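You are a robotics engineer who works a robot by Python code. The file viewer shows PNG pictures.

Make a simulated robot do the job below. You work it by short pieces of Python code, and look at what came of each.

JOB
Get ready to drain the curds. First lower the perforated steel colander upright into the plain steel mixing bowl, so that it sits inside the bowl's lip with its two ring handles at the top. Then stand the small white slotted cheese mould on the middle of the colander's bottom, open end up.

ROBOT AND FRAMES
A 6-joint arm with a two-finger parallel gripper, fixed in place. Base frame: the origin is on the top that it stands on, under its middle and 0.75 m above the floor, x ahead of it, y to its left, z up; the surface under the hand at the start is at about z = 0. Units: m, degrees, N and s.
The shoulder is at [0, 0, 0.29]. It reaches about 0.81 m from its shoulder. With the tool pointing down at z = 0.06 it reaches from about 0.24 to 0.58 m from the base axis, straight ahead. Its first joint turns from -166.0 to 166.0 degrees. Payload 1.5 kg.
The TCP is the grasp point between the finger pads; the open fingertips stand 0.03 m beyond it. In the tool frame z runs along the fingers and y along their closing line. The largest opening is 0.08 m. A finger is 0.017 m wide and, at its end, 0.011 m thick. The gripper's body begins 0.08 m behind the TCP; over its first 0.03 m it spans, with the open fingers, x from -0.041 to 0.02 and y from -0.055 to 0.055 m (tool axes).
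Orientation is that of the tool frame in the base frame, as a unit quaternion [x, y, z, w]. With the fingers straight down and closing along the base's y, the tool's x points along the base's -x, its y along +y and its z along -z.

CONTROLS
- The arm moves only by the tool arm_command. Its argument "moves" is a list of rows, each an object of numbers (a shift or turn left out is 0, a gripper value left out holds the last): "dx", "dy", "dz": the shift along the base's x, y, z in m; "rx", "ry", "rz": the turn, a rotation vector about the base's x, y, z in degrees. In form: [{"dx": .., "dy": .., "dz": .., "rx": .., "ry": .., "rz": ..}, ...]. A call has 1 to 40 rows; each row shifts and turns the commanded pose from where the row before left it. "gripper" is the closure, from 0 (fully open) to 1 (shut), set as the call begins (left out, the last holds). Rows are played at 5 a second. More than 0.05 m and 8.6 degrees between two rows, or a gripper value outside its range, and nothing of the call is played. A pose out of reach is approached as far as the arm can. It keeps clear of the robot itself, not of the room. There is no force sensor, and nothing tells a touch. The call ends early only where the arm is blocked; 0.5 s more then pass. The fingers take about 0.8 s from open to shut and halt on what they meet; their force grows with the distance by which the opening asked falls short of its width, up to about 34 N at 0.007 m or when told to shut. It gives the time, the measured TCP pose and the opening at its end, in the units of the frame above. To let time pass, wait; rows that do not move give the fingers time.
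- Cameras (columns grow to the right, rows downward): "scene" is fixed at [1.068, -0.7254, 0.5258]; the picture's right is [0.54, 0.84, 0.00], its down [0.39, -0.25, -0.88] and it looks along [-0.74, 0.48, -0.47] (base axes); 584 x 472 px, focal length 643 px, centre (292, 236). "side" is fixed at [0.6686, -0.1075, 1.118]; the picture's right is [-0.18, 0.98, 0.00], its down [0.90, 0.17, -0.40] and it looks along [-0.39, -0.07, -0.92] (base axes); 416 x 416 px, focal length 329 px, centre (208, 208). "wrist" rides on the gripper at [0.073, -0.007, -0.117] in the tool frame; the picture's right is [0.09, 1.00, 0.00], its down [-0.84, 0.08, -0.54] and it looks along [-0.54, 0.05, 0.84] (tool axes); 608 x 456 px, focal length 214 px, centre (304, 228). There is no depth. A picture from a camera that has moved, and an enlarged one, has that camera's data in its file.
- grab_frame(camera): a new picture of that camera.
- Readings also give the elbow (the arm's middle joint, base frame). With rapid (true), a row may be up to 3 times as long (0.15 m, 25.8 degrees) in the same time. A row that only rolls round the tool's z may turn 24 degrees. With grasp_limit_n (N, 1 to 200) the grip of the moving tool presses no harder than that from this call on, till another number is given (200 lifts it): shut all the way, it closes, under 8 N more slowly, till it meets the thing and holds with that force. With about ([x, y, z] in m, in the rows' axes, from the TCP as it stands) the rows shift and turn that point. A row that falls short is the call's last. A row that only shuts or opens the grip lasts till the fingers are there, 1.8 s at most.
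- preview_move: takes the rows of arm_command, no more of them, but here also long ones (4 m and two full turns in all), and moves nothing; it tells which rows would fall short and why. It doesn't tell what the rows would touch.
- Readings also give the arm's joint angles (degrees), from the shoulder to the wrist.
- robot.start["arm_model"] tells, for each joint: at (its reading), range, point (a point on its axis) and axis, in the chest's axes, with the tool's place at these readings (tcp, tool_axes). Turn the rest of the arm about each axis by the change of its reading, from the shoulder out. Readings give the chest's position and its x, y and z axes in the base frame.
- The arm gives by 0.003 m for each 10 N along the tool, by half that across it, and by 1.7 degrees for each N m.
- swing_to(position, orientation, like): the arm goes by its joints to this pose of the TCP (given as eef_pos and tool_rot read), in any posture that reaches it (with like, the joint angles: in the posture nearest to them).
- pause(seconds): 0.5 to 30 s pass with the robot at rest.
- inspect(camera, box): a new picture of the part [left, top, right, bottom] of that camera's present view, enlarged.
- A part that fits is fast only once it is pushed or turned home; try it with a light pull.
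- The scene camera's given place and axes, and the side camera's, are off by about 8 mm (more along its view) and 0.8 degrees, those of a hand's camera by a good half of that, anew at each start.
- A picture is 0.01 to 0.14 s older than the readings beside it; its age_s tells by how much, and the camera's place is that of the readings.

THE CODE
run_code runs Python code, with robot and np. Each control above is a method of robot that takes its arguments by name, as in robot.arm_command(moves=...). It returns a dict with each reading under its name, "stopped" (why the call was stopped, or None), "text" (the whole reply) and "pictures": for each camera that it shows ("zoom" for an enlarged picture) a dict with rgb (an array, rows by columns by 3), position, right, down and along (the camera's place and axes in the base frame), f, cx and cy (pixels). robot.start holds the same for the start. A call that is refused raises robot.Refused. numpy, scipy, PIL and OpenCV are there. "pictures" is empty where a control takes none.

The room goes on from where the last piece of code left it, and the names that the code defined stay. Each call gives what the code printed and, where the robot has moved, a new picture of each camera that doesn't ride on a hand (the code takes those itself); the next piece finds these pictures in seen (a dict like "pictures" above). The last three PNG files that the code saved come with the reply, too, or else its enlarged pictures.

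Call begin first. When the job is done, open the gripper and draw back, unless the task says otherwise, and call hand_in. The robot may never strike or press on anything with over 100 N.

Request:
begin()

```text
The code runs in /workdir/runs/start0.
time_s: 0.0
eef_pos: [0.3607, -0.2493, 0.2377]
tool_rot: [0.0, 1.0, -0.001, 0.0]
grip_width: 0.08
joint angles: [34.6, 28.1, 0.0, 83.9, -22.9, 80.4, -57.5]
elbow: [0.1369, -0.095, 0.5415]
chest position: [-0.0001, 0.0002, 0.2884]
chest axes: [[1.0, 0.0004, 0.0], [-0.0004, 1.0, 0.0], [0.0, 0.0, 1.0]]
at 0 s; pictures: scene, side
```

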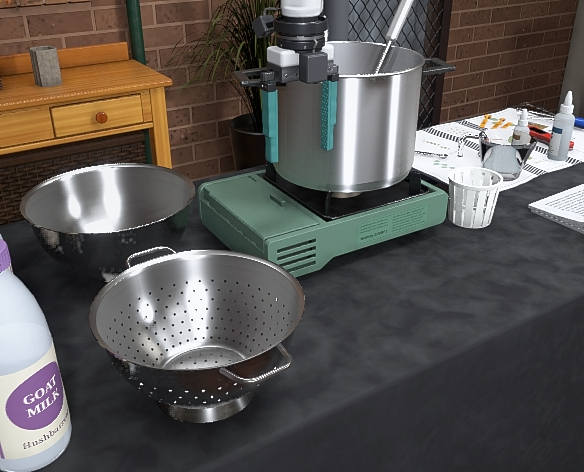

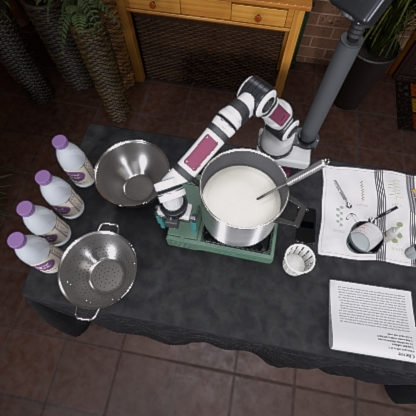

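```python
from PIL import Image
import json
print({k:v for k,v in robot.start.items() if k not in('pictures','text')})
for k,p in robot.start['pictures'].items():
    print(k,{a:b for a,b in p.items() if a!='rgb'})
r=robot.grab_frame(camera='wrist')
p=r['pictures']['wrist']; print({a:b for a,b in p.items() if a!='rgb'})
Image.fromarray(p['rgb']).resize((1216,912),Image.LANCZOS).save('w0.png')
r=robot.inspect(camera='side',box=[0,110,210,330]);Image.fromarray(r['pictures']['zoom']['rgb']).save('z1.png');print(r['pictures']['zoom']['rgb'].shape)
r=robot.inspect(camera='scene',box=[0,140,330,440]);Image.fromarray(r['pictures']['zoom']['rgb']).save('z2.png')
```

```text
{'stopped': None, 'time_s': 0.0, 'eef_pos': [0.3607, -0.2493, 0.2377], 'tool_rot': [0.0, 1.0, -0.001, 0.0], 'grip_width': 0.08, 'joint angles': [34.6, 28.1, 0.0, 83.9, -22.9, 80.4, -57.5], 'elbow': [0.1369, -0.095, 0.5415], 'chest position': [-0.0001, 0.0002, 0.2884], 'chest axes': [[1.0, 0.0004, 0.0], [-0.0004, 1.0, 0.0], [0.0, 0.0, 1.0]], 'arm_model': {'at': [34.64, 28.07, 0.0, 83.93, -22.95, 80.39, -57.48], 'range': [[-164.0, 164.0], [-84.0, 118.0], [0.0, 0.0], [2.0, 147.0], [-164.0, 164.0], [-164.0, 164.0], [-172.0, 172.0]], 'point': [[0.0, 0.0, -0.1], [0.0, 0.0, 0.0], [0.0348, -0.0241, 0.0794], [0.1379, -0.0953, 0.2506], [0.2155, -0.1489, 0.2449], [0.3608, -0.2493, 0.1735], [0.3608, -0.2493, 0.1035]], 'axis': [[0.0, 0.0, -1.0], [0.5685, 0.8227, 0.0], [0.0, 0.0, 0.0], [0.5685, 0.8227, 0.0], [0.7628, -0.5271, -0.3746], [0.7307, 0.4643, -0.5004], [0.0003, -0.001, -1.0]], 'slides': [False, False, False, False, False, False, False], 'tcp': [0.3608, -0.2495, -0.0515], 'tool_axes': [[-1.0, 0.001, -0.0003], [0.001, 1.0, -0.001], [0.0003, -0.001, -1.0]]}}
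scene {'position': array([ 1.068 , -0.7254,  0.5258]), 'right': array([0.5438, 0.8392, 0.    ]), 'down': array([ 0.392 , -0.254 , -0.8842]), 'along': array([-0.742 ,  0.4808, -0.4671]), 'f': 643.0, 'cx': 292.0, 'cy': 236.0, 'age_s': 0.038}
wrist {'position': array([ 0.2867, -0.2549,  0.3565]), 'right': array([-9.120e-02,  9.958e-01, -2.000e-04]), 'down': array([0.8365, 0.0767, 0.5425]), 'along': array([ 0.5404,  0.0492, -0.84  ]), 'f': 214.0, 'cx': 304.0, 'cy': 228.0, 'age_s': 0.043}
side {'position': array([ 0.6686, -0.1075,  1.118 ]), 'right': array([-0.1817,  0.9833,  0.    ]), 'down': array([ 0.9019,  0.1667, -0.3985]), 'along': array([-0.3919, -0.0724, -0.9171]), 'f': 328.6, 'cx': 208.0, 'cy': 208.0, 'age_s': 0.018}
{'position': array([ 0.2867, -0.2549,  0.3565]), 'right': array([-9.120e-02,  9.958e-01, -2.000e-04]), 'down': array([0.8365, 0.0767, 0.5425]), 'along': array([ 0.5404,  0.0492, -0.84  ]), 'f': 214.0, 'cx': 304.0, 'cy': 228.0, 'age_s': 0.043}
(416, 416, 3)
at 0 s; pictures: w0.png, z1.png, z2.png
```

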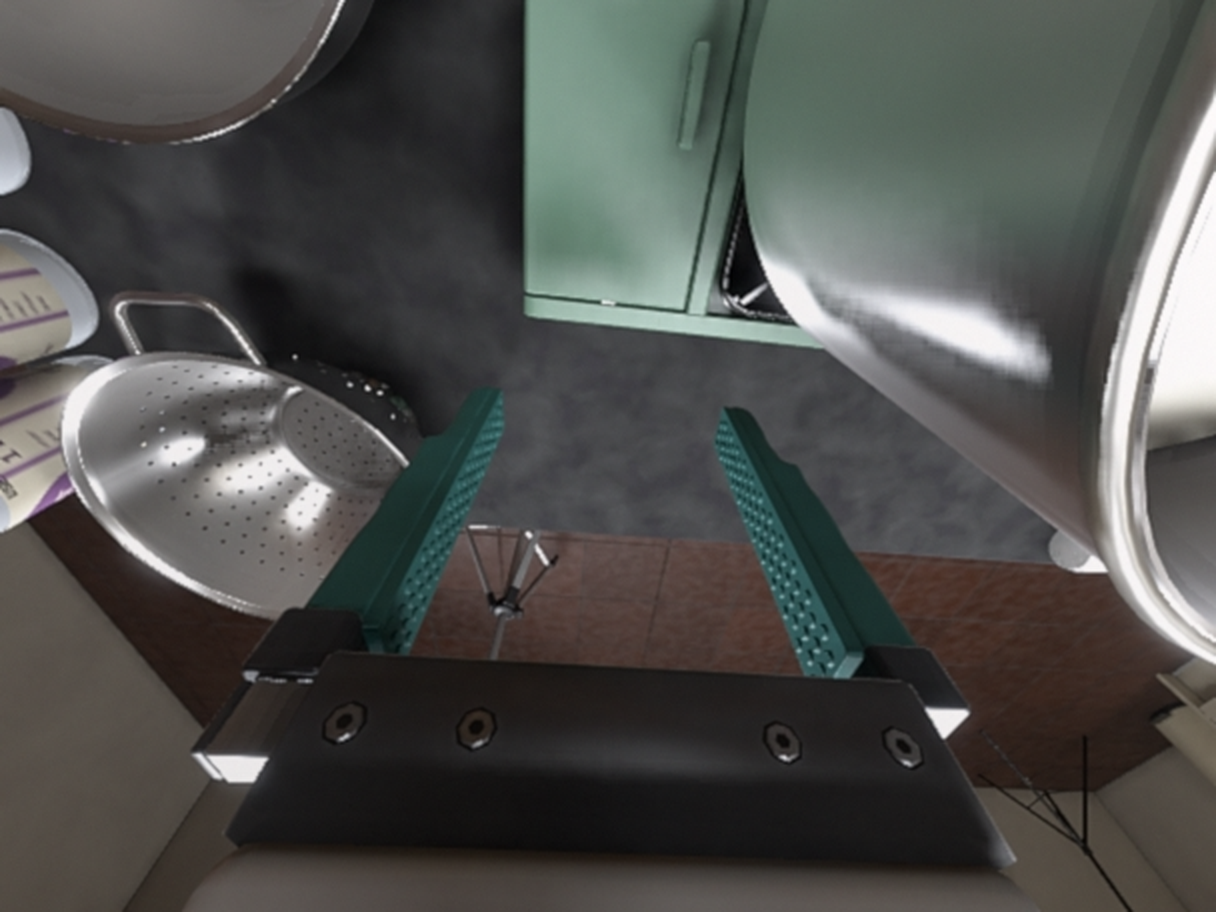

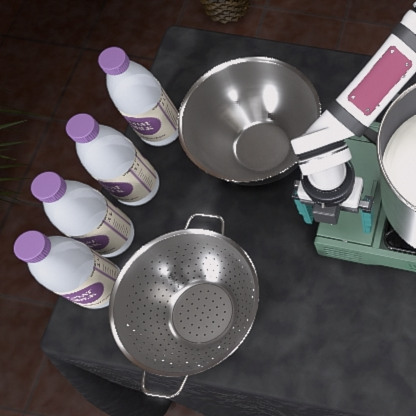

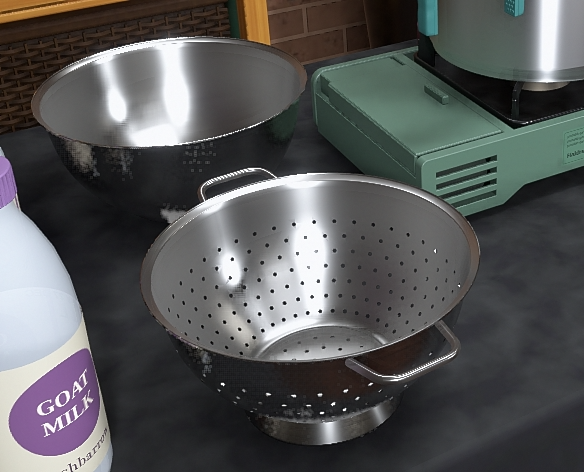

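```python
import cv2
from scipy.spatial.transform import Rotation as R
from scipy.optimize import least_squares
def ray(p,u,v):
    d=p['along']+p['right']*(u-p['cx'])/p['f']+p['down']*(v-p['cy'])/p['f']
    return d/np.linalg.norm(d)
def onz(p,u,v,z):
    d=ray(p,u,v);return p['position']+d*(z-p['position'][2])/d[2]
def proj(p,X):
    X=np.atleast_2d(X)-p['position'];zz=X@p['along']
    return np.c_[p['cx']+p['f']*(X@p['right'])/zz,p['cy']+p['f']*(X@p['down'])/zz]
def tri(obs):
    A=np.zeros((3,3));b=np.zeros(3)
    for p,u,v in obs:
        d=ray(p,u,v);M=np.eye(3)-np.outer(d,d);A+=M;b+=M@p['position']
    X=np.linalg.solve(A,b)
    return X,[np.round(proj(p,X)[0]-[u,v],1) for p,u,v in obs]
def up(p,s):
    q=dict(p);h,w=p['rgb'].shape[:2]
    q['rgb']=np.array(Image.fromarray(p['rgb']).resize((int(w*s),int(h*s)),Image.LANCZOS))
    q['f']=p['f']*s;q['cx']=p['cx']*s;q['cy']=p['cy']*s
    return q
def zoom(cam,box,name=None,s=2):
    p=up(robot.inspect(camera=cam,box=box)['pictures']['zoom'],s)
    if name: Image.fromarray(p['rgb']).save(name)
    return p
def info(p): print({a:b for a,b in p.items() if a!='rgb'},p['rgb'].shape)
A1=zoom('side',[40,210,160,330],'a1.png');info(A1)
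A2=zoom('side',[80,120,190,230],'a2.png');info(A2)
A3=zoom('scene',[0,150,340,430],'a3.png');info(A3)
```

```text
{'position': array([ 0.6686, -0.1075,  1.118 ]), 'right': array([-0.1817,  0.9833,  0.    ]), 'down': array([ 0.9019,  0.1667, -0.3985]), 'along': array([-0.3919, -0.0724, -0.9171]), 'f': 2278.2, 'cx': 1164.8, 'cy': -13.8, 'age_s': 0.018} (832, 832, 3)
{'position': array([ 0.6686, -0.1075,  1.118 ]), 'right': array([-0.1817,  0.9833,  0.    ]), 'down': array([ 0.9019,  0.1667, -0.3985]), 'along': array([-0.3919, -0.0724, -0.9171]), 'f': 2485.2, 'cx': 968.2, 'cy': 665.6, 'age_s': 0.018} (832, 832, 3)
{'position': array([ 1.068 , -0.7254,  0.5258]), 'right': array([0.5438, 0.8392, 0.    ]), 'down': array([ 0.392 , -0.254 , -0.8842]), 'along': array([-0.742 ,  0.4808, -0.4671]), 'f': 2167.8, 'cx': 984.4, 'cy': 290.0, 'age_s': 0.038} (944, 1168, 3)
at 0 s; pictures: a1.png, a2.png, a3.png
```

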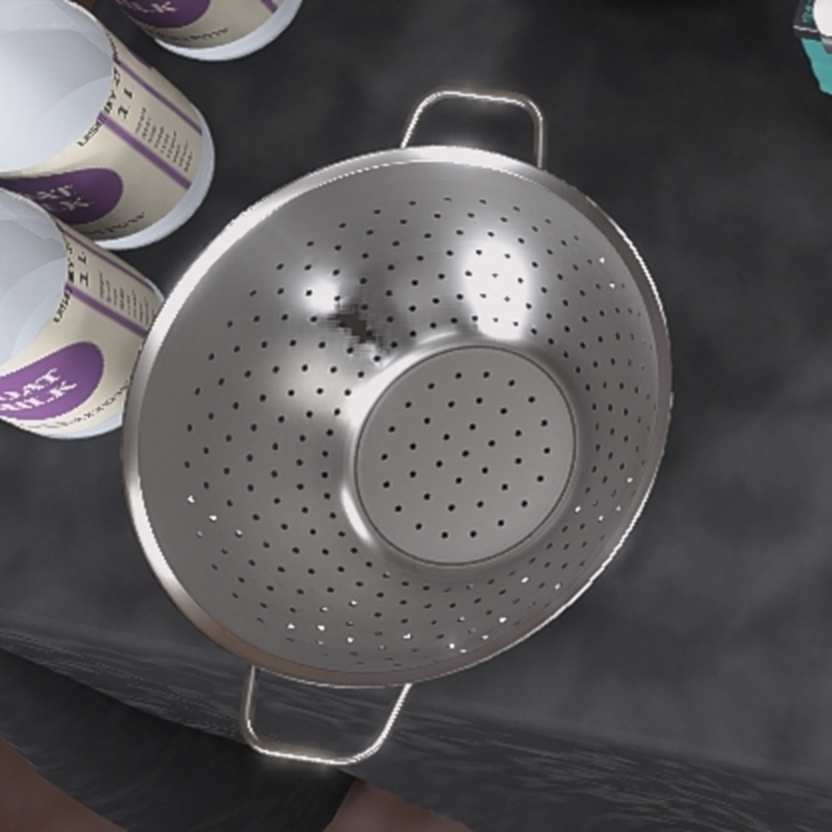

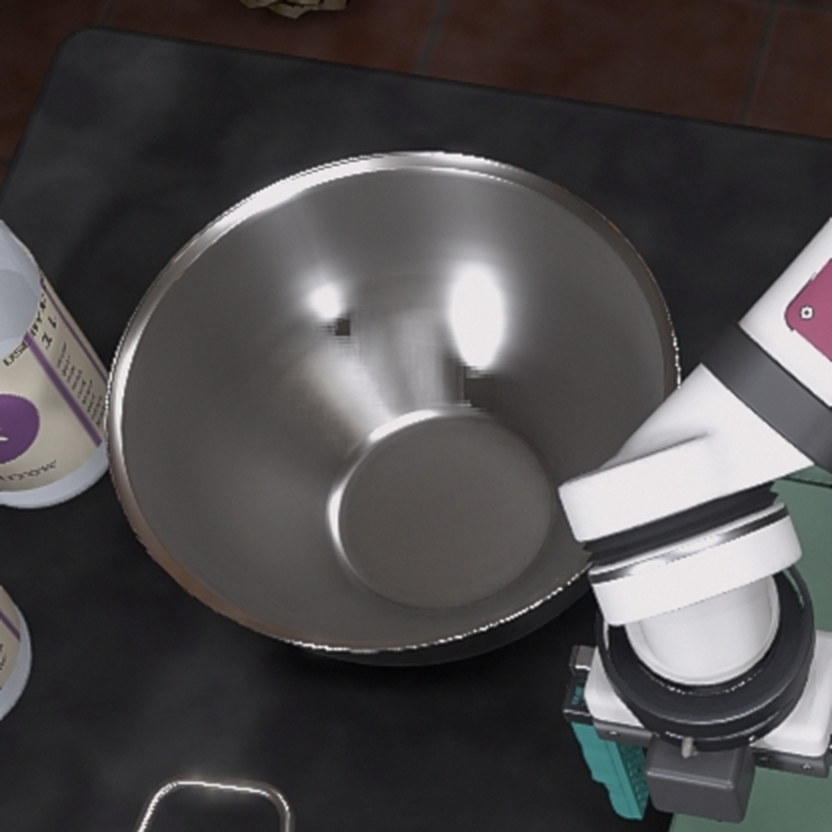

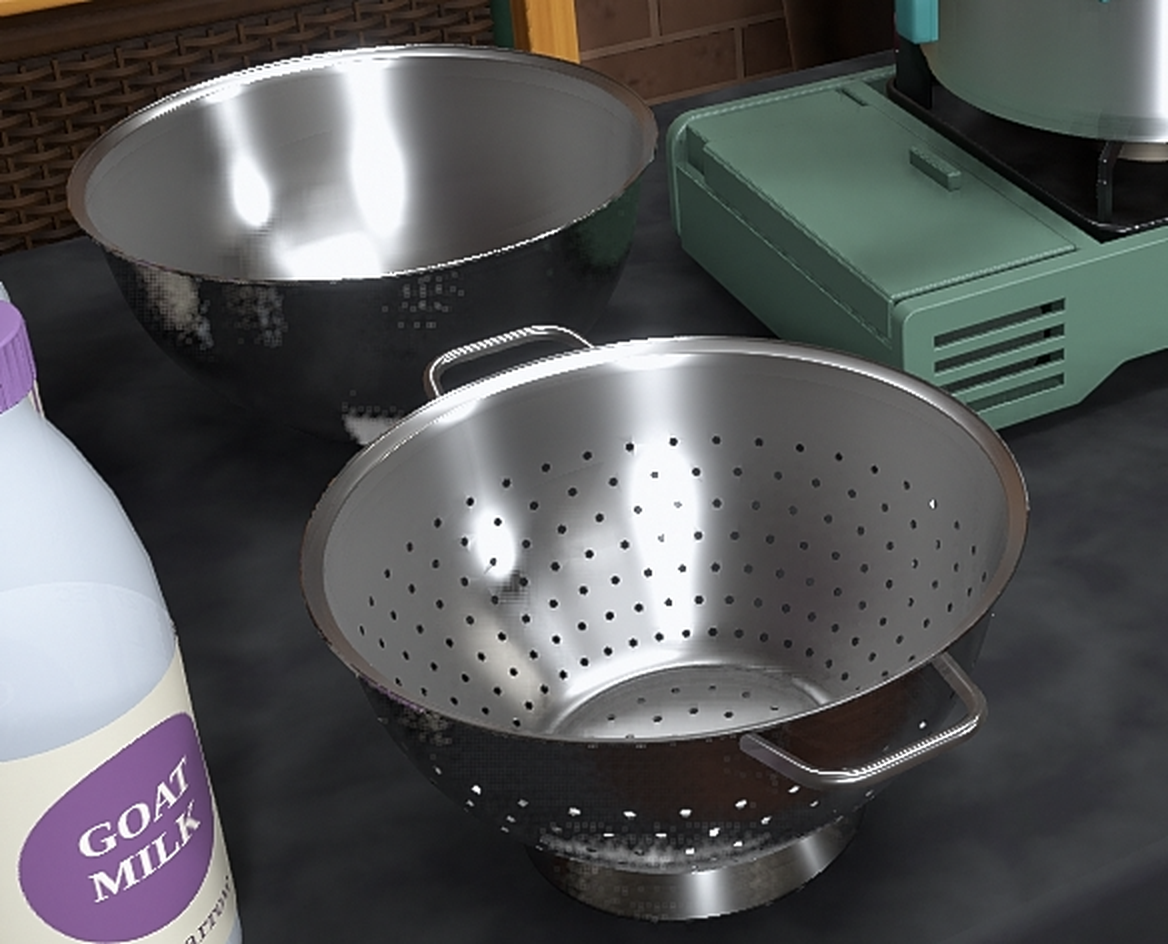

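```python
def fitcirc(obs,x0):
    def res(x):
        out=[]
        t=np.linspace(0,2*np.pi,1440)
        C=np.c_[x[0]+x[3]*np.cos(t),x[1]+x[3]*np.sin(t),np.full_like(t,x[2])]
        for p,pts in obs:
            for u,v in pts:
                X=onz(p,u,v,x[2])
                d=X[:2]-x[:2];n=np.linalg.norm(d)
                Y=np.r_[x[:2]+d/n*x[3],x[2]]
                tt=np.array([-d[1],d[0],0])/n
                a=proj(p,Y)[0];b=proj(p,Y+tt*1e-3)[0];e=(b-a)/np.linalg.norm(b-a)
                q=np.array([u,v])-a
                out.append((q[0]*e[1]-q[1]*e[0])/p['f']*np.linalg.norm(Y-p['position'])*1000)
        return out
    s=least_squares(res,x0);return s.x,np.round(s.fun,1)
col1=[(440,145),(300,180),(200,256),(140,350),(122,450),(150,570),(230,655),(340,687),(450,671),(560,611),(640,515),(672,400),(650,272),(570,185)]
col3=[(700,336),(500,371),(360,452),(301,570),(340,660),(450,717),(620,743),(800,720),(950,650),(1029,520),(980,415),(850,353)]
print(fitcirc([(A1,col1),(A3,col3)],[.55,-.45,.1,.12]))
b2=[(420,152),(300,173),(190,240),(125,330),(106,420),(140,540),(230,620),(350,651),(470,634),(570,583),(680,370),(650,260),(560,183)]
b3=[(430,45),(250,72),(120,131),(67,195),(110,250),(280,281),(450,263),(600,208),(657,135),(610,78),(520,50)]
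print(fitcirc([(A2,b2),(A3,b3)],[.25,-.45,.1,.12]))
print('handles', tri([(A1,490,95),(A3,495,338)]),tri([(A1,305,760),(A3,915,748)]))
bo=[(470,346),(400,372),(356,460),(385,535),(455,565),(540,532),(577,445),(550,375)]
bo3=[(720,664),(600,688),(550,730),(820,700),(780,673)]
print(fitcirc([(A1,bo),(A3,bo3)],[.55,-.45,.02,.05]))
M1=zoom('side',[265,225,335,295],'a1.png');M2=zoom('scene',[420,140,530,240],'a2.png');P1=zoom('side',[150,80,350,280],'a3.png')
```

```text
(array([ 0.5019517 , -0.48250015,  0.12149404,  0.12048225]), array([-0.4,  1. ,  0.5, -0.5,  0.3, -0.5, -1.4, -0.3,  0.7,  0.1, -0.9,
       -0.2, -1.1, -0. , -0. , -0.2,  0.2,  0.3, -0.8,  0.9,  0.8,  0.2,
        0. ,  1.6,  0.6,  0.5]))
(array([ 0.15431708, -0.46978994,  0.11957359,  0.13115653]), array([-0.5, -1.4, -2.1, -2.4, -1.6, -1.4, -0.8,  0.1,  1. ,  1. ,  1. ,
       -2. , -1.2,  0.1,  2.6,  5.8,  3.4,  1.1,  1. ,  0.9, -0.1, -0.4,
        0.2, -0.6]))
handles (array([ 0.35391539, -0.48693616,  0.11973952]), [array([-0.2, -0.4]), array([0.3, 0.2])]) (array([ 0.65089905, -0.47605545,  0.12051633]), [array([-3. , -4.9]), array([7.8, 2.8])])
(array([ 0.50125103, -0.48213515,  0.01689511,  0.0534301 ]), array([ 0.9, -0.8,  0.4,  1.4, -0.3, -1.8,  0.2,  1.1,  0.8, -0.7, -1.7,
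        0.4, -0.3]))
at 0 s; pictures: a1.png, a2.png, a3.png
```

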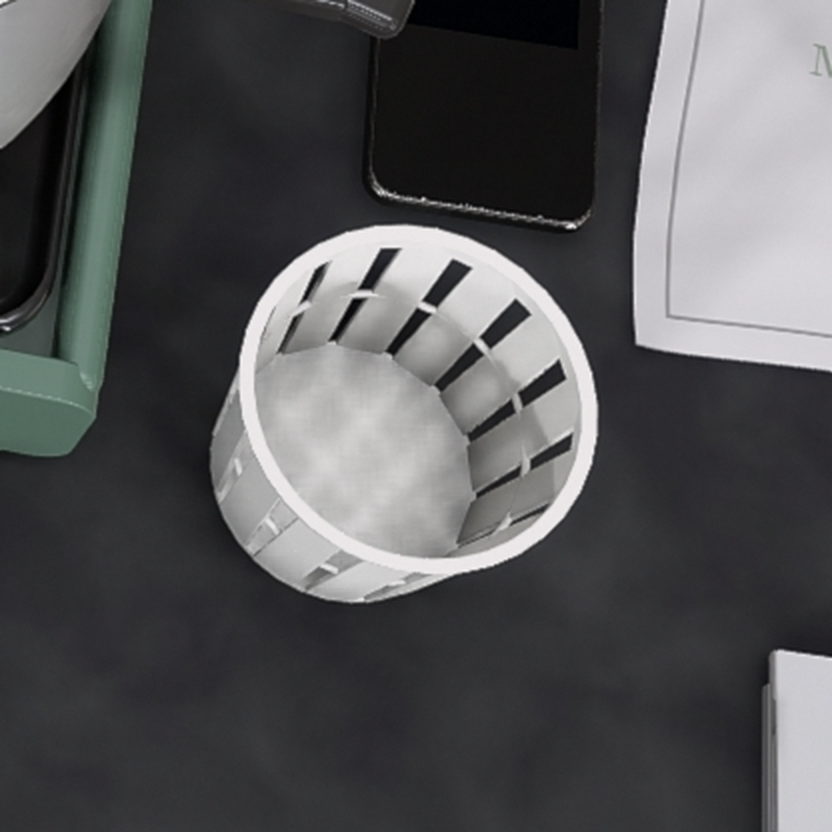

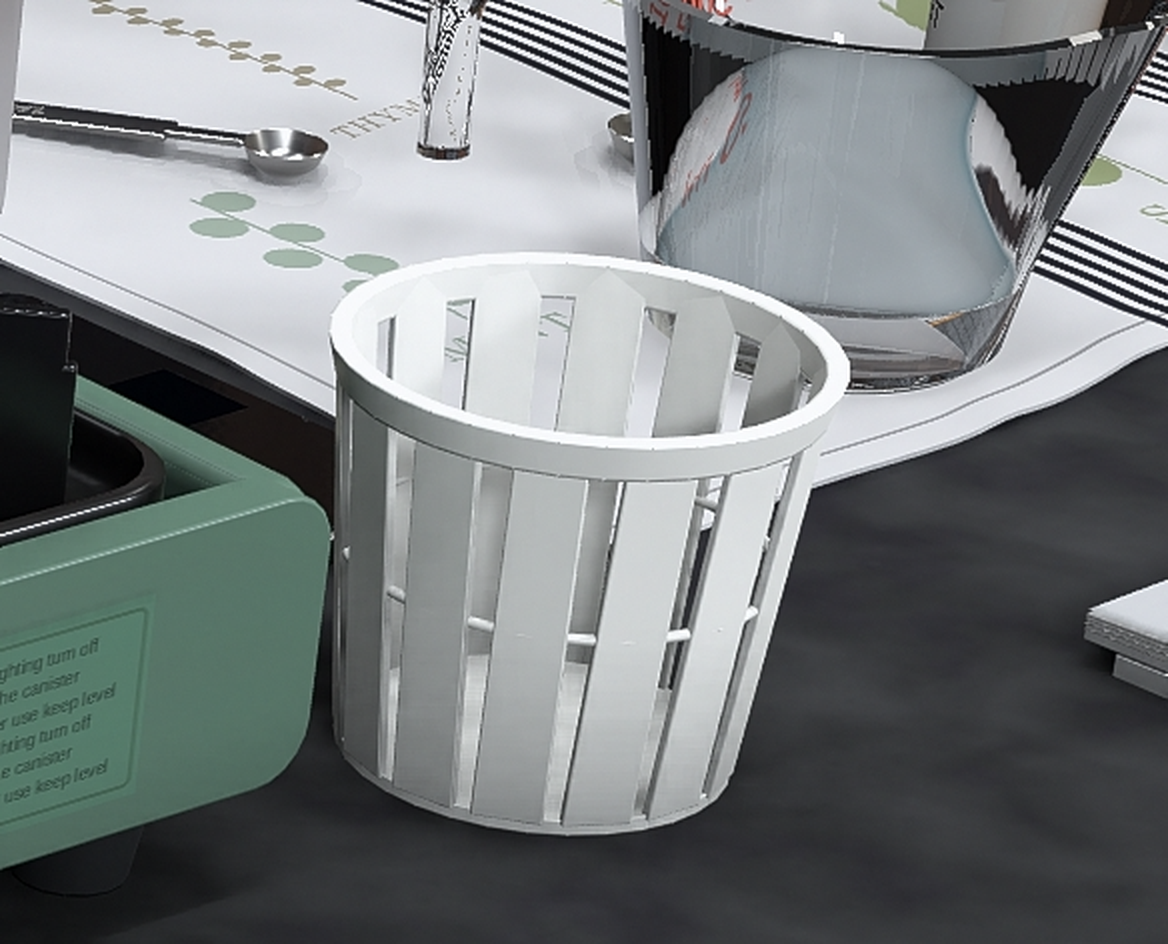

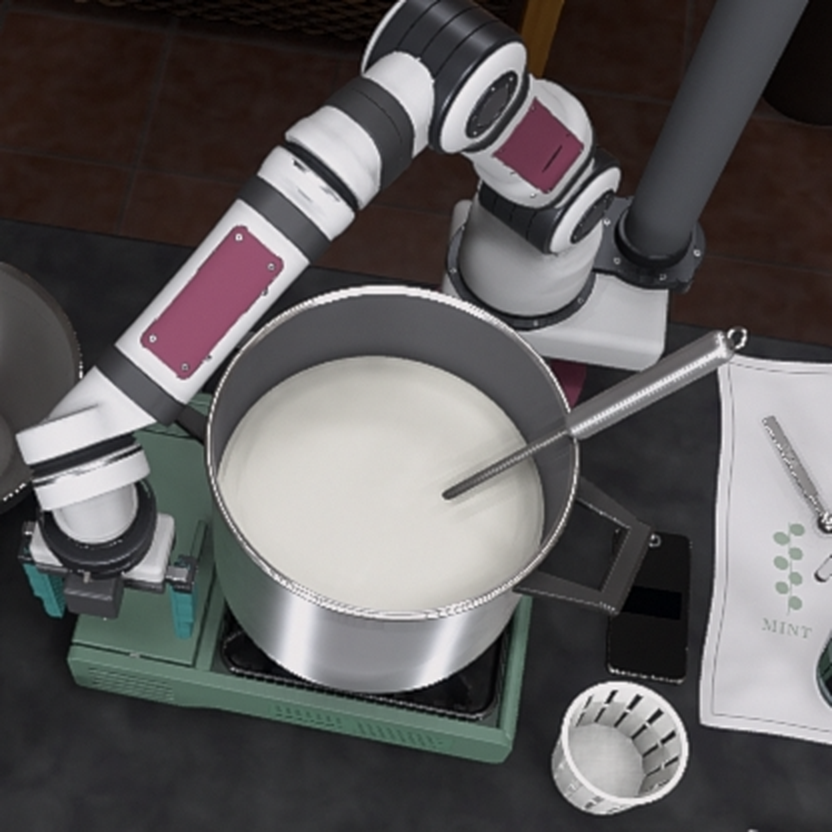

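```python
m1=[(410,224),(320,245),(262,298),(239,365),(255,450),(310,522),(370,560),(450,574),(530,550),(582,490),(598,420),(575,335),(500,254)]
m2=[(530,253),(400,270),(345,300),(330,330),(360,378),(450,423),(600,447),(750,440),(825,412),(850,373),(810,320),(700,273)]
print('mould',fitcirc([(M1,m1),(M2,m2)],[.37,.18,.09,.045]))
mb1=[(210,465),(230,535),(290,588),(350,602)]
mb2=[(340,755),(400,802),(500,829),(600,834),(700,812)]
print('mould base',fitcirc([(M1,mb1),(M2,mb2)],[.37,.18,.0,.04]))
S1=zoom('scene',[210,0,480,218],'a1.png')
S2=zoom('side',[0,120,170,290],'a2.png')
S3=zoom('scene',[0,200,330,472],'a3.png')
```

```text
mould (array([0.34515158, 0.13619732, 0.07852395, 0.0483778 ]), array([-0.9, -0.4, -0.6, -0.8,  0. ,  0.7,  0.4,  0.2, -0.2,  0.2,  0.2,
        0.5, -0.2, -0.1,  0.5,  1.2,  1. ,  0. , -0.6,  0. ,  0. , -0.1,
       -0.6, -0.5, -0.6]))
mould base (array([ 0.34643573,  0.13454216, -0.00624027,  0.03733033]), array([-0.1, -0.3,  0.2,  0.5,  0.1, -0.1,  0.3,  0.3, -0.8]))
at 0 s; pictures: a1.png, a2.png, a3.png
```

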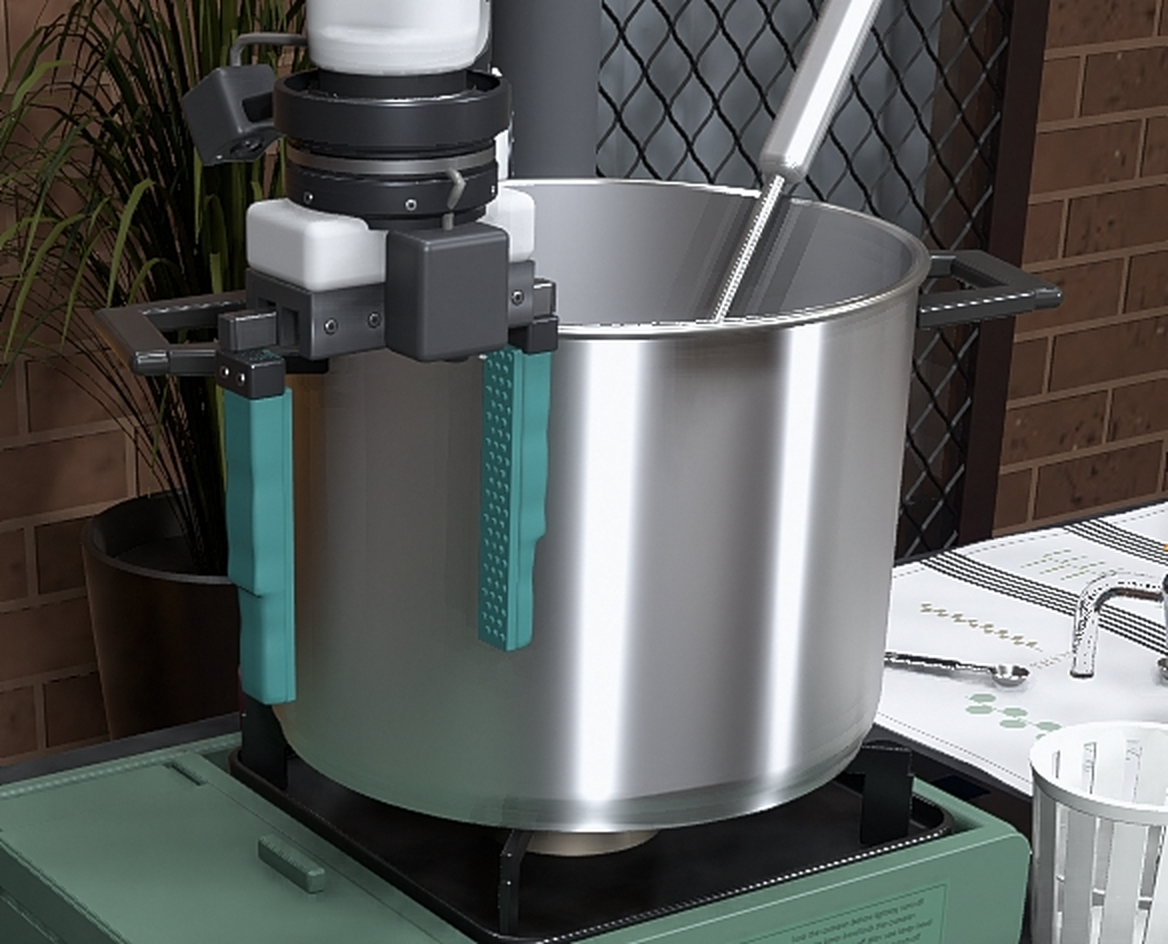

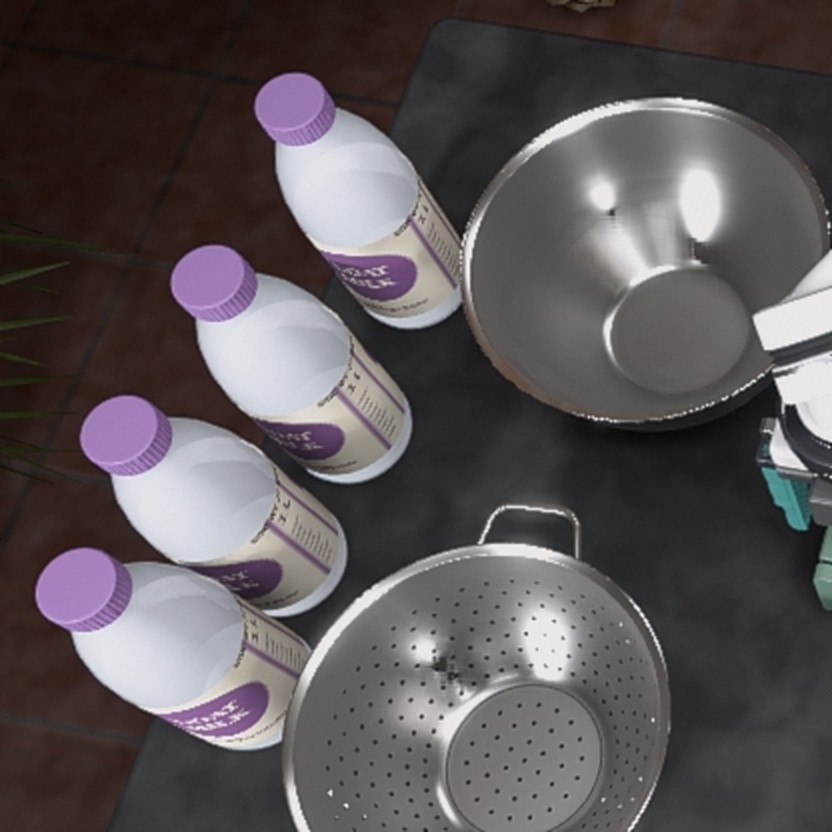

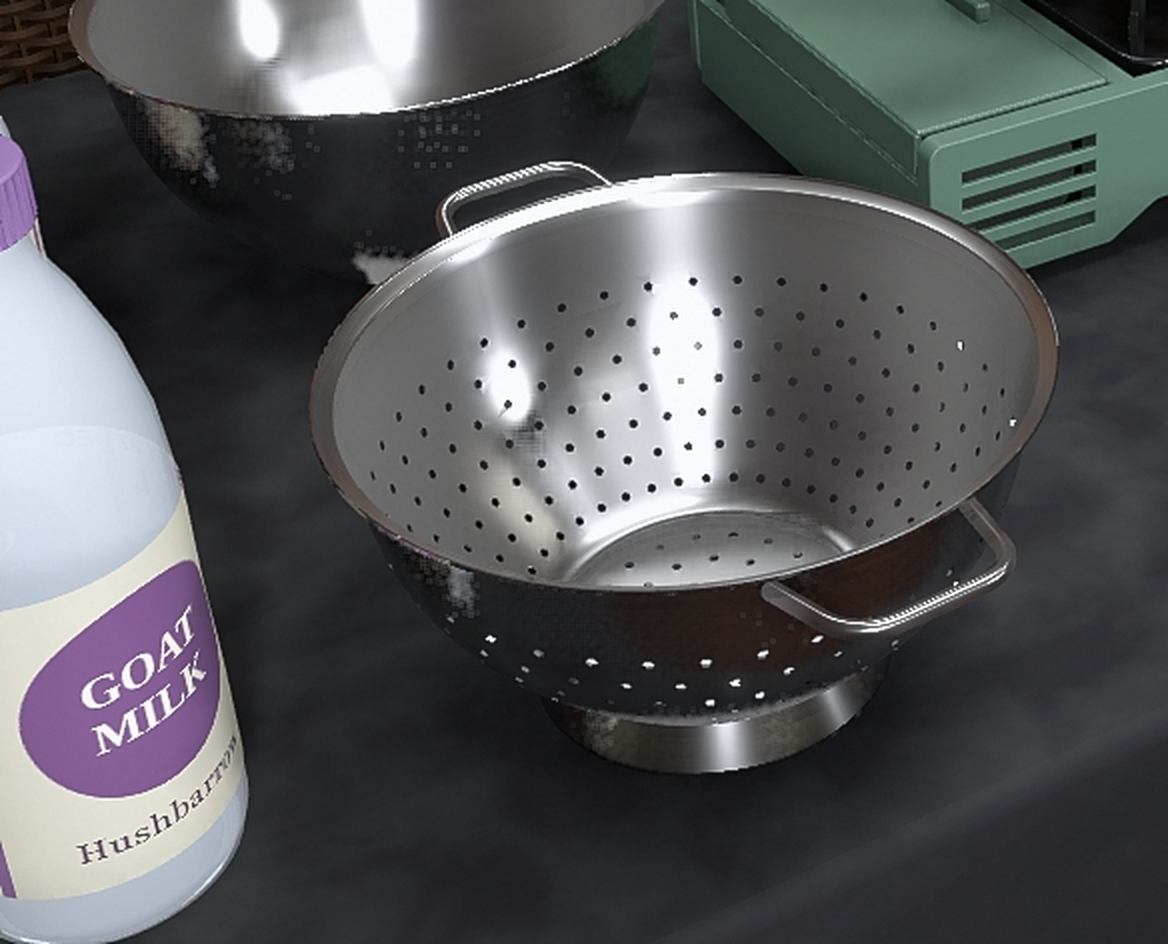

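```python
p1=[(400,286),(270,322),(207,430),(235,540),(330,606),(420,618),(520,580),(579,470),(555,375),(490,310)]
p2=[(560,180),(700,183),(860,212),(930,265),(880,305),(750,329),(600,337)]
print('pot',fitcirc([(P1,p1),(S1,p2)],[.3,-.05,.3,.12]))
print('spoon handle start',tri([(P1,575,428),(S1,782,170)]))
print('spoon in milk? ',[np.round(onz(P1,737,338,z),3) for z in (.35,.4,.45)])
print('spoon dir',tri([(P1,680,370),(S1,850,5)]))
print('pot handle R',tri([(P1,615,610),(S1,1058,292)]))
for u,v in [(293,101),(211,276),(120,429),(78,583)]:
    print('cap',[np.round(onz(S2,u,v,z),3) for z in (.22,.25,.28)])
for u,v in [(415,328),(350,483),(280,616),(250,750)]:
    print('foot',np.round(onz(S2,u,v,0),3))
print('finger', tri([(S1,272,700),(P1,52,612)]), tri([(S1,510,648),(P1,183,634)]))
print(proj(S1,[[.3607+.0085,-.2493-.04,.2077],[.3607+.0085,-.2493+.04,.2077],[.3607-.0085,-.2493+.04,.2077]]))
print(proj(P1,[[.3607+.0085,-.2493-.04,.2077],[.3607+.0085,-.2493+.04,.2077]]))
print(robot.preview_move(moves=[dict(dz=.1),dict(dx=.05,dy=-.15),dict(dz=-.2)])['text'])
```

```text
pot (array([ 0.23463088, -0.08388665,  0.29674124,  0.12636005]), array([ 0.5,  0.6,  0.7, -1.3,  0.9,  0.6,  0.4,  1.1,  0.5, -1.7, -0.3,
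       -1.7, -1.3, -0.2, -1.4, -0.9, -1.4]))
spoon handle start (array([0.20765762, 0.03409635, 0.30863036]), [array([0.2, 0.2]), array([-0.5, -0.2])])
spoon in milk?  [array([0.145, 0.125, 0.35 ]), array([0.18, 0.11, 0.4 ]), array([0.214, 0.095, 0.45 ])]
spoon dir (array([0.18474031, 0.08567924, 0.36402694]), [array([-0.7, -1.1]), array([1.9, 0.6])])
pot handle R (array([0.31979305, 0.07717999, 0.27709186]), [array([0.6, 0.8]), array([-1.7, -0.4])])
cap [array([ 0.137, -0.699,  0.22 ]), array([ 0.154, -0.679,  0.25 ]), array([ 0.172, -0.659,  0.28 ])]
cap [array([ 0.273, -0.702,  0.22 ]), array([ 0.286, -0.682,  0.25 ]), array([ 0.299, -0.662,  0.28 ])]
cap [array([ 0.383, -0.716,  0.22 ]), array([ 0.393, -0.696,  0.25 ]), array([ 0.402, -0.676,  0.28 ])]
cap [array([ 0.48 , -0.701,  0.22 ]), array([ 0.487, -0.681,  0.25 ]), array([ 0.493, -0.662,  0.28 ])]
foot [ 0.191 -0.674  0.   ]
foot [ 0.324 -0.679  0.   ]
foot [ 0.431 -0.693  0.   ]
foot [ 0.527 -0.679  0.   ]
finger (array([ 0.36383306, -0.30027546,  0.20588724]), [array([-0.2, -0. ]), array([ 0.1, -0. ])]) (array([ 0.3620556 , -0.20614211,  0.20365298]), [array([0.9, 0.4]), array([-0.2, -0.5])])
[[310.28496096 692.87092564]
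 [516.18213373 644.90849876]
 [486.27575352 630.04483932]]
[[ 65.09070743 620.7918884 ]
 [176.09547801 640.32442715]]
would fall short: row 2, 3 (row 2: the arm is stretched; short by 0.067 m and 0.0 degrees; another posture of the arm reaches the last pose)
at 0 s; pictures: scene, side
```

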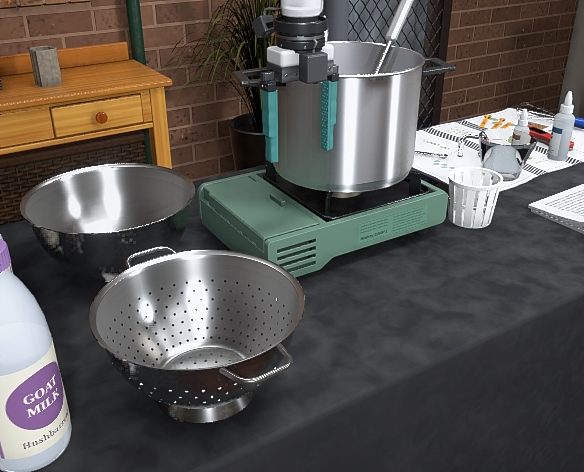

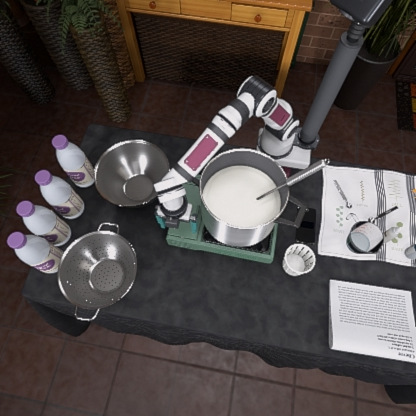

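```python
def gam(p,name,g=.5):
    Image.fromarray((255*(p['rgb']/255.)**g).astype('uint8')).save(name)
C1=zoom('scene',[80,235,320,430]);gam(C1,'a1.png')
B1=zoom('scene',[10,145,210,307]);gam(B1,'a2.png')
C2=zoom('scene',[200,310,310,400]);gam(C2,'a3.png',.7)
```

```text
at 0 s; pictures: a1.png, a2.png, a3.png
```

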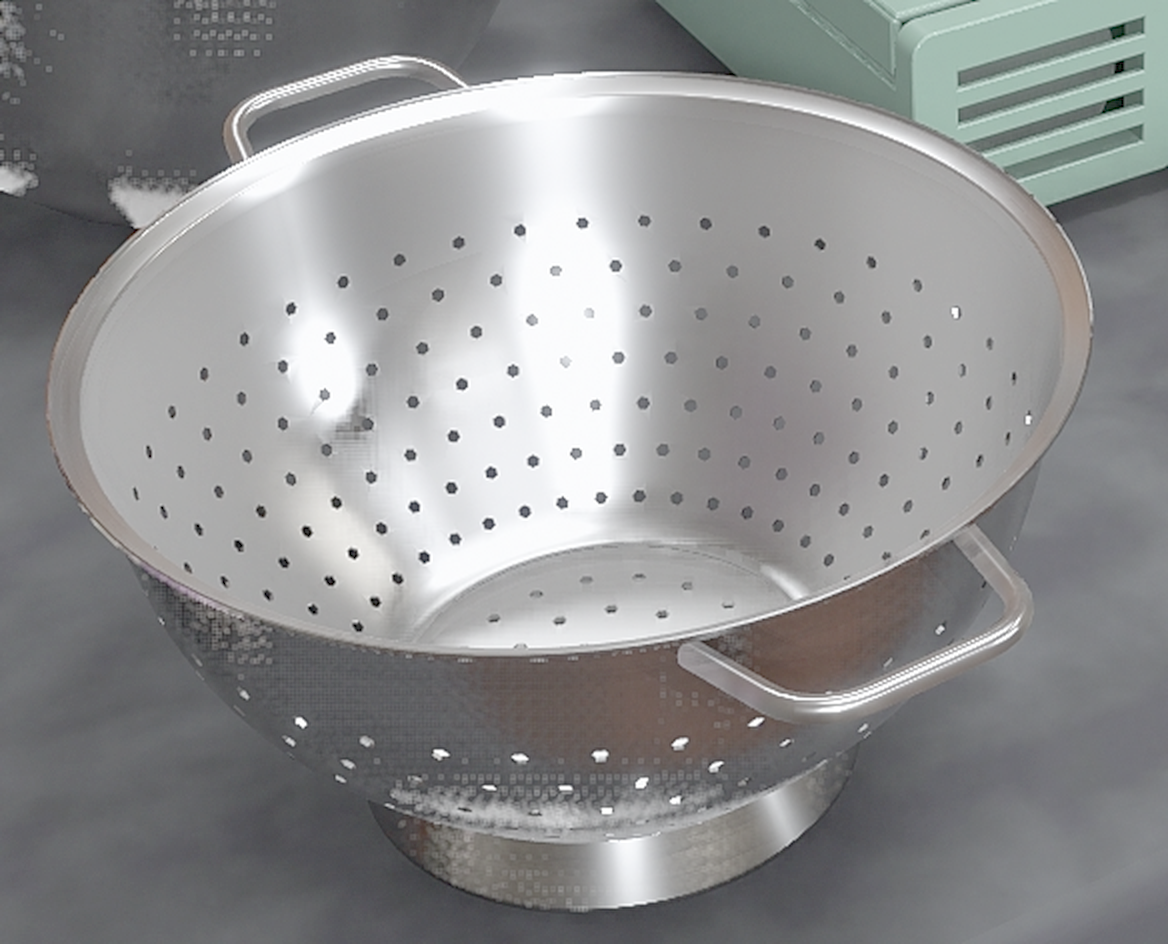

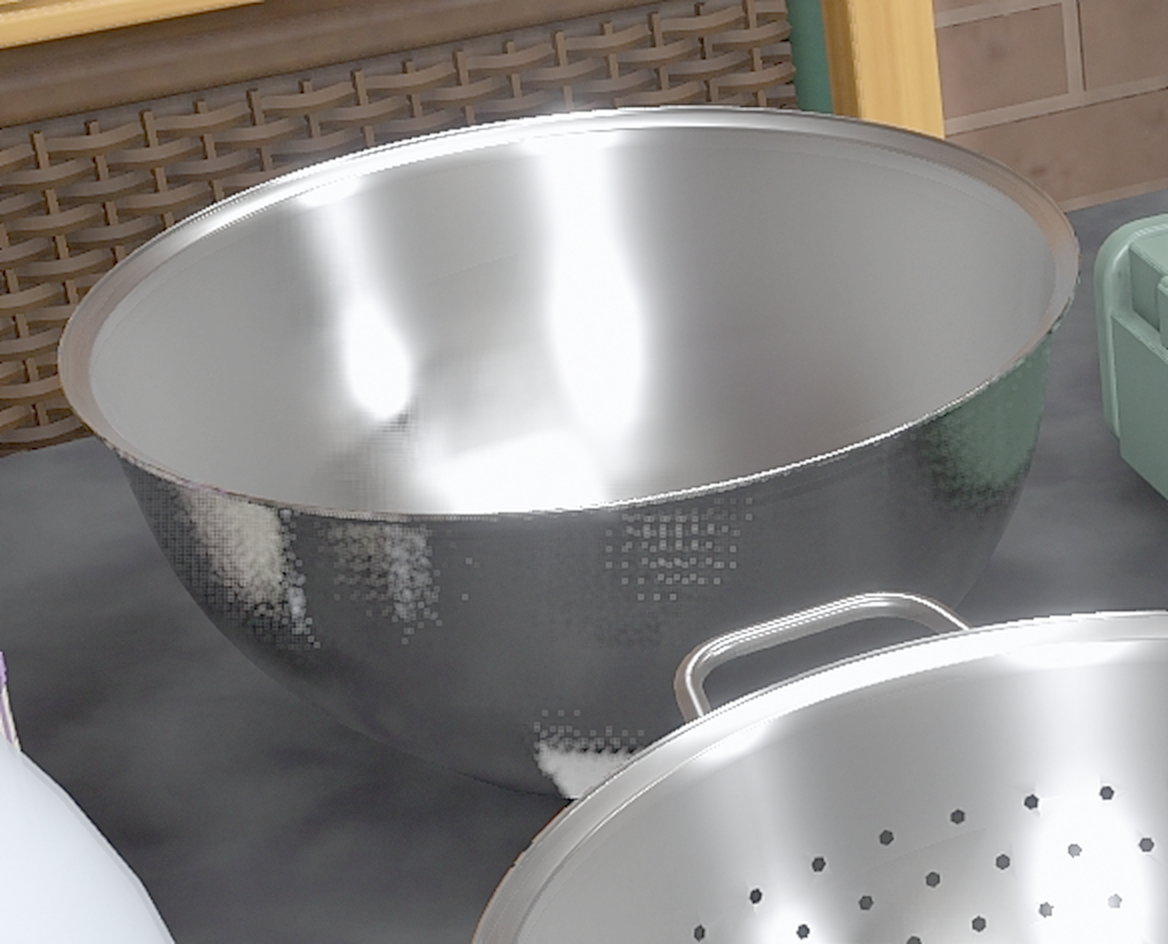

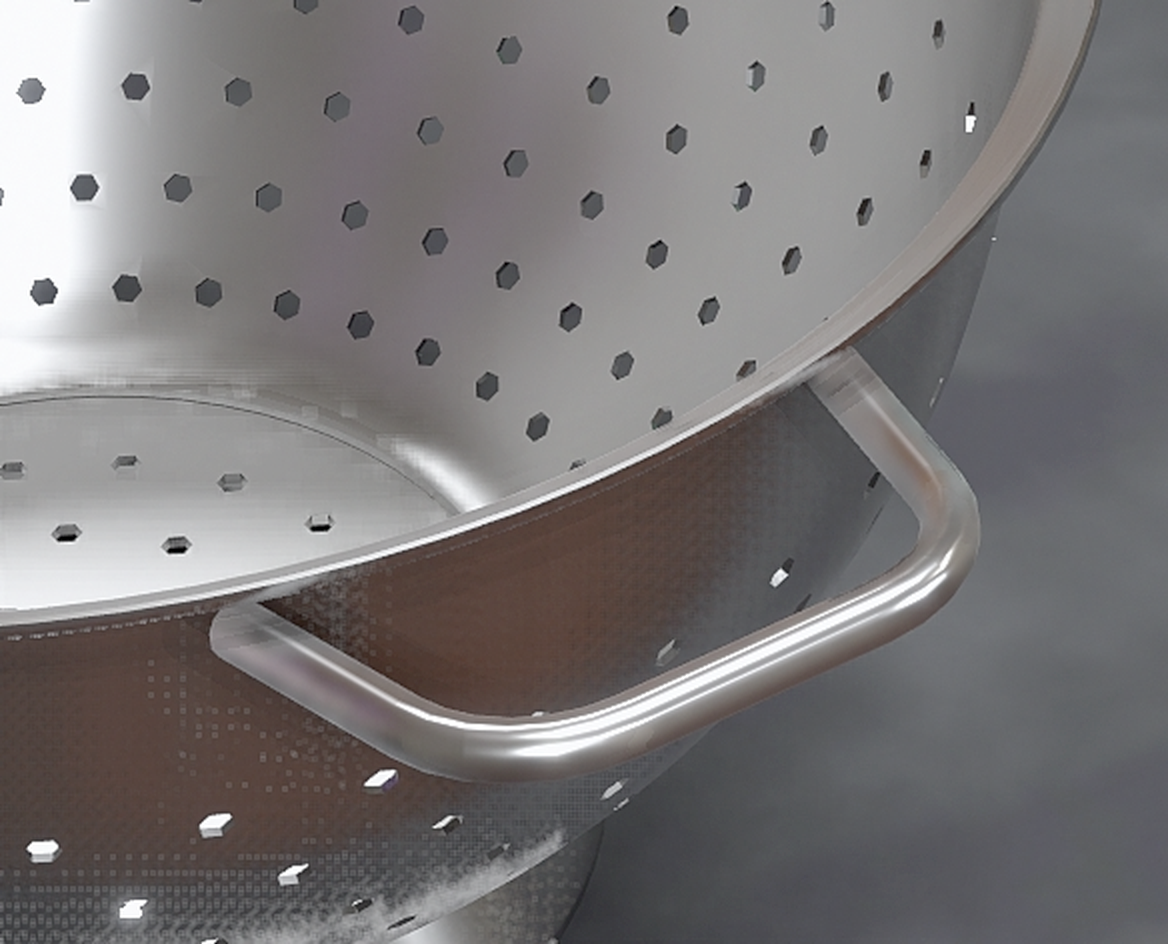

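```python
def fit_fixed(p,pts,c,x0):
    def res(x): return [np.linalg.norm(onz(p,u,v,x[1])[:2]-c)-x[0] for u,v in pts]
    s=least_squares(res,x0);return np.round(s.x,4),np.round(np.abs(s.fun).max()*1000,1)
def fit_z(p,pts,z):
    P=np.array([onz(p,u,v,z)[:2] for u,v in pts])
    s=least_squares(lambda x:np.linalg.norm(P-x[:2],axis=1)-x[2],np.r_[P.mean(0),.1]);return s.x,np.round(s.fun*1000,1)
rim=[(620,71),(400,101),(200,186),(90,285),(47,410),(85,510),(200,597),(480,656),(800,606),(1000,505),(1093,320),(1050,210),(900,115)]
x,e=fit_z(C1,rim,.121);print(x,e);cc=x[:2]
print('inner',fit_fixed(C1,[(80,410),(100,495),(150,555),(110,310),(1062,330),(1040,420),(1040,250),(600,104)],cc,[.11,.11]))
rows=[[(135,493),(149,452),(172,411),(204,374),(244,339),(291,309),(343,282),(399,260),(459,243),(520,231),(582,223),(644,221),(705,224),(764,232),(820,244),(871,263),(917,285),(956,313),(989,343),(1014,378)],
[(164,512),(181,472),(207,434),(241,398),(283,367),(330,338),(382,314),(438,295),(496,280),(556,271),(615,266),(675,266),(732,271),(787,282),(839,297),(886,317),(927,342),(962,370),(989,403),(1008,438)],
[(199,529),(219,491),(247,456),(283,424),(324,395),(372,370),(422,348),(476,332),(532,320),(589,313),(645,311),(701,314),(754,322),(805,333),(852,351),(893,372),(930,398),(959,427),(980,461)],
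[(424,557),(455,539),(489,524),(525,511),(562,503),(600,498),(639,496),(677,498),(713,504),(747,513),(778,525),(805,541),(828,560),(398,578),(376,601),(358,626)]]
for r_ in rows: print(fit_fixed(C1,r_,cc,[.1,.08]))
print('foot',fit_fixed(C1,[(372,810),(400,855),(470,893),(590,909),(720,887),(810,832),(853,770)],cc,[.06,0]))
brim=[(700,106),(450,130),(250,187),(110,272),(58,360),(100,437),(250,499),(450,519),(700,491),(900,432),(1040,340),(1079,255),(1030,180),(900,124)]
for z in (.105,.11,.115,.12):
    x,e=fit_z(B1,brim,z);print(z,x,e, fit_z(A2,b2,z)[0])
print(fit_z(A1,col1,.121))
```

```text
[ 0.50071657 -0.48261675  0.12012296] [ 0.2  0.3 -0.3 -0.4 -0.   0.3  0.3 -0.1 -0.8  1.  -0.5  0.3 -0.3]
inner (array([0.1135, 0.1154]), np.float64(1.9))
(array([0.1062, 0.0826]), np.float64(0.6))
(array([0.1022, 0.071 ]), np.float64(0.3))
(array([0.0971, 0.0597]), np.float64(0.3))
(array([0.6171, 0.5258]), np.float64(0.0))
foot (array([ 0.063 , -0.0023]), np.float64(0.8))
0.105 [ 0.1220612  -0.45867929  0.13532128] [ 0.2 -0.2  0.1 -1.1 -0.2 -0.   0.3  1.3 -0.1  0.3 -1.2 -0.9 -0.4  1.9] [ 0.14594089 -0.47636522  0.13379782]
0.11 [ 0.13330097 -0.4618485   0.13371338] [ 0.2 -0.2  0.1 -1.1 -0.2 -0.   0.3  1.2 -0.1  0.3 -1.2 -0.9 -0.4  1.9] [ 0.14852065 -0.47454456  0.13313741]
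0.115 [ 0.14454074 -0.46501771  0.13210547] [ 0.2 -0.2  0.1 -1.1 -0.2 -0.   0.3  1.2 -0.1  0.3 -1.2 -0.9 -0.4  1.9] [ 0.15110041 -0.47272391  0.13247701]
0.12 [ 0.1557805  -0.46818692  0.13049757] [ 0.2 -0.2  0.1 -1.1 -0.2 -0.   0.3  1.2 -0.1  0.3 -1.2 -0.9 -0.4  1.9] [ 0.15368017 -0.47090325  0.1318166 ]
(array([ 0.50195623, -0.48243885,  0.12071167]), array([ 0.4, -0.9, -0.4,  0.6, -0.3,  0.3,  0.9, -0. , -1. , -0.5,  0.5,
       -0.2,  0.8, -0.1]))
at 0 s; pictures: none, as the robot has not moved
```

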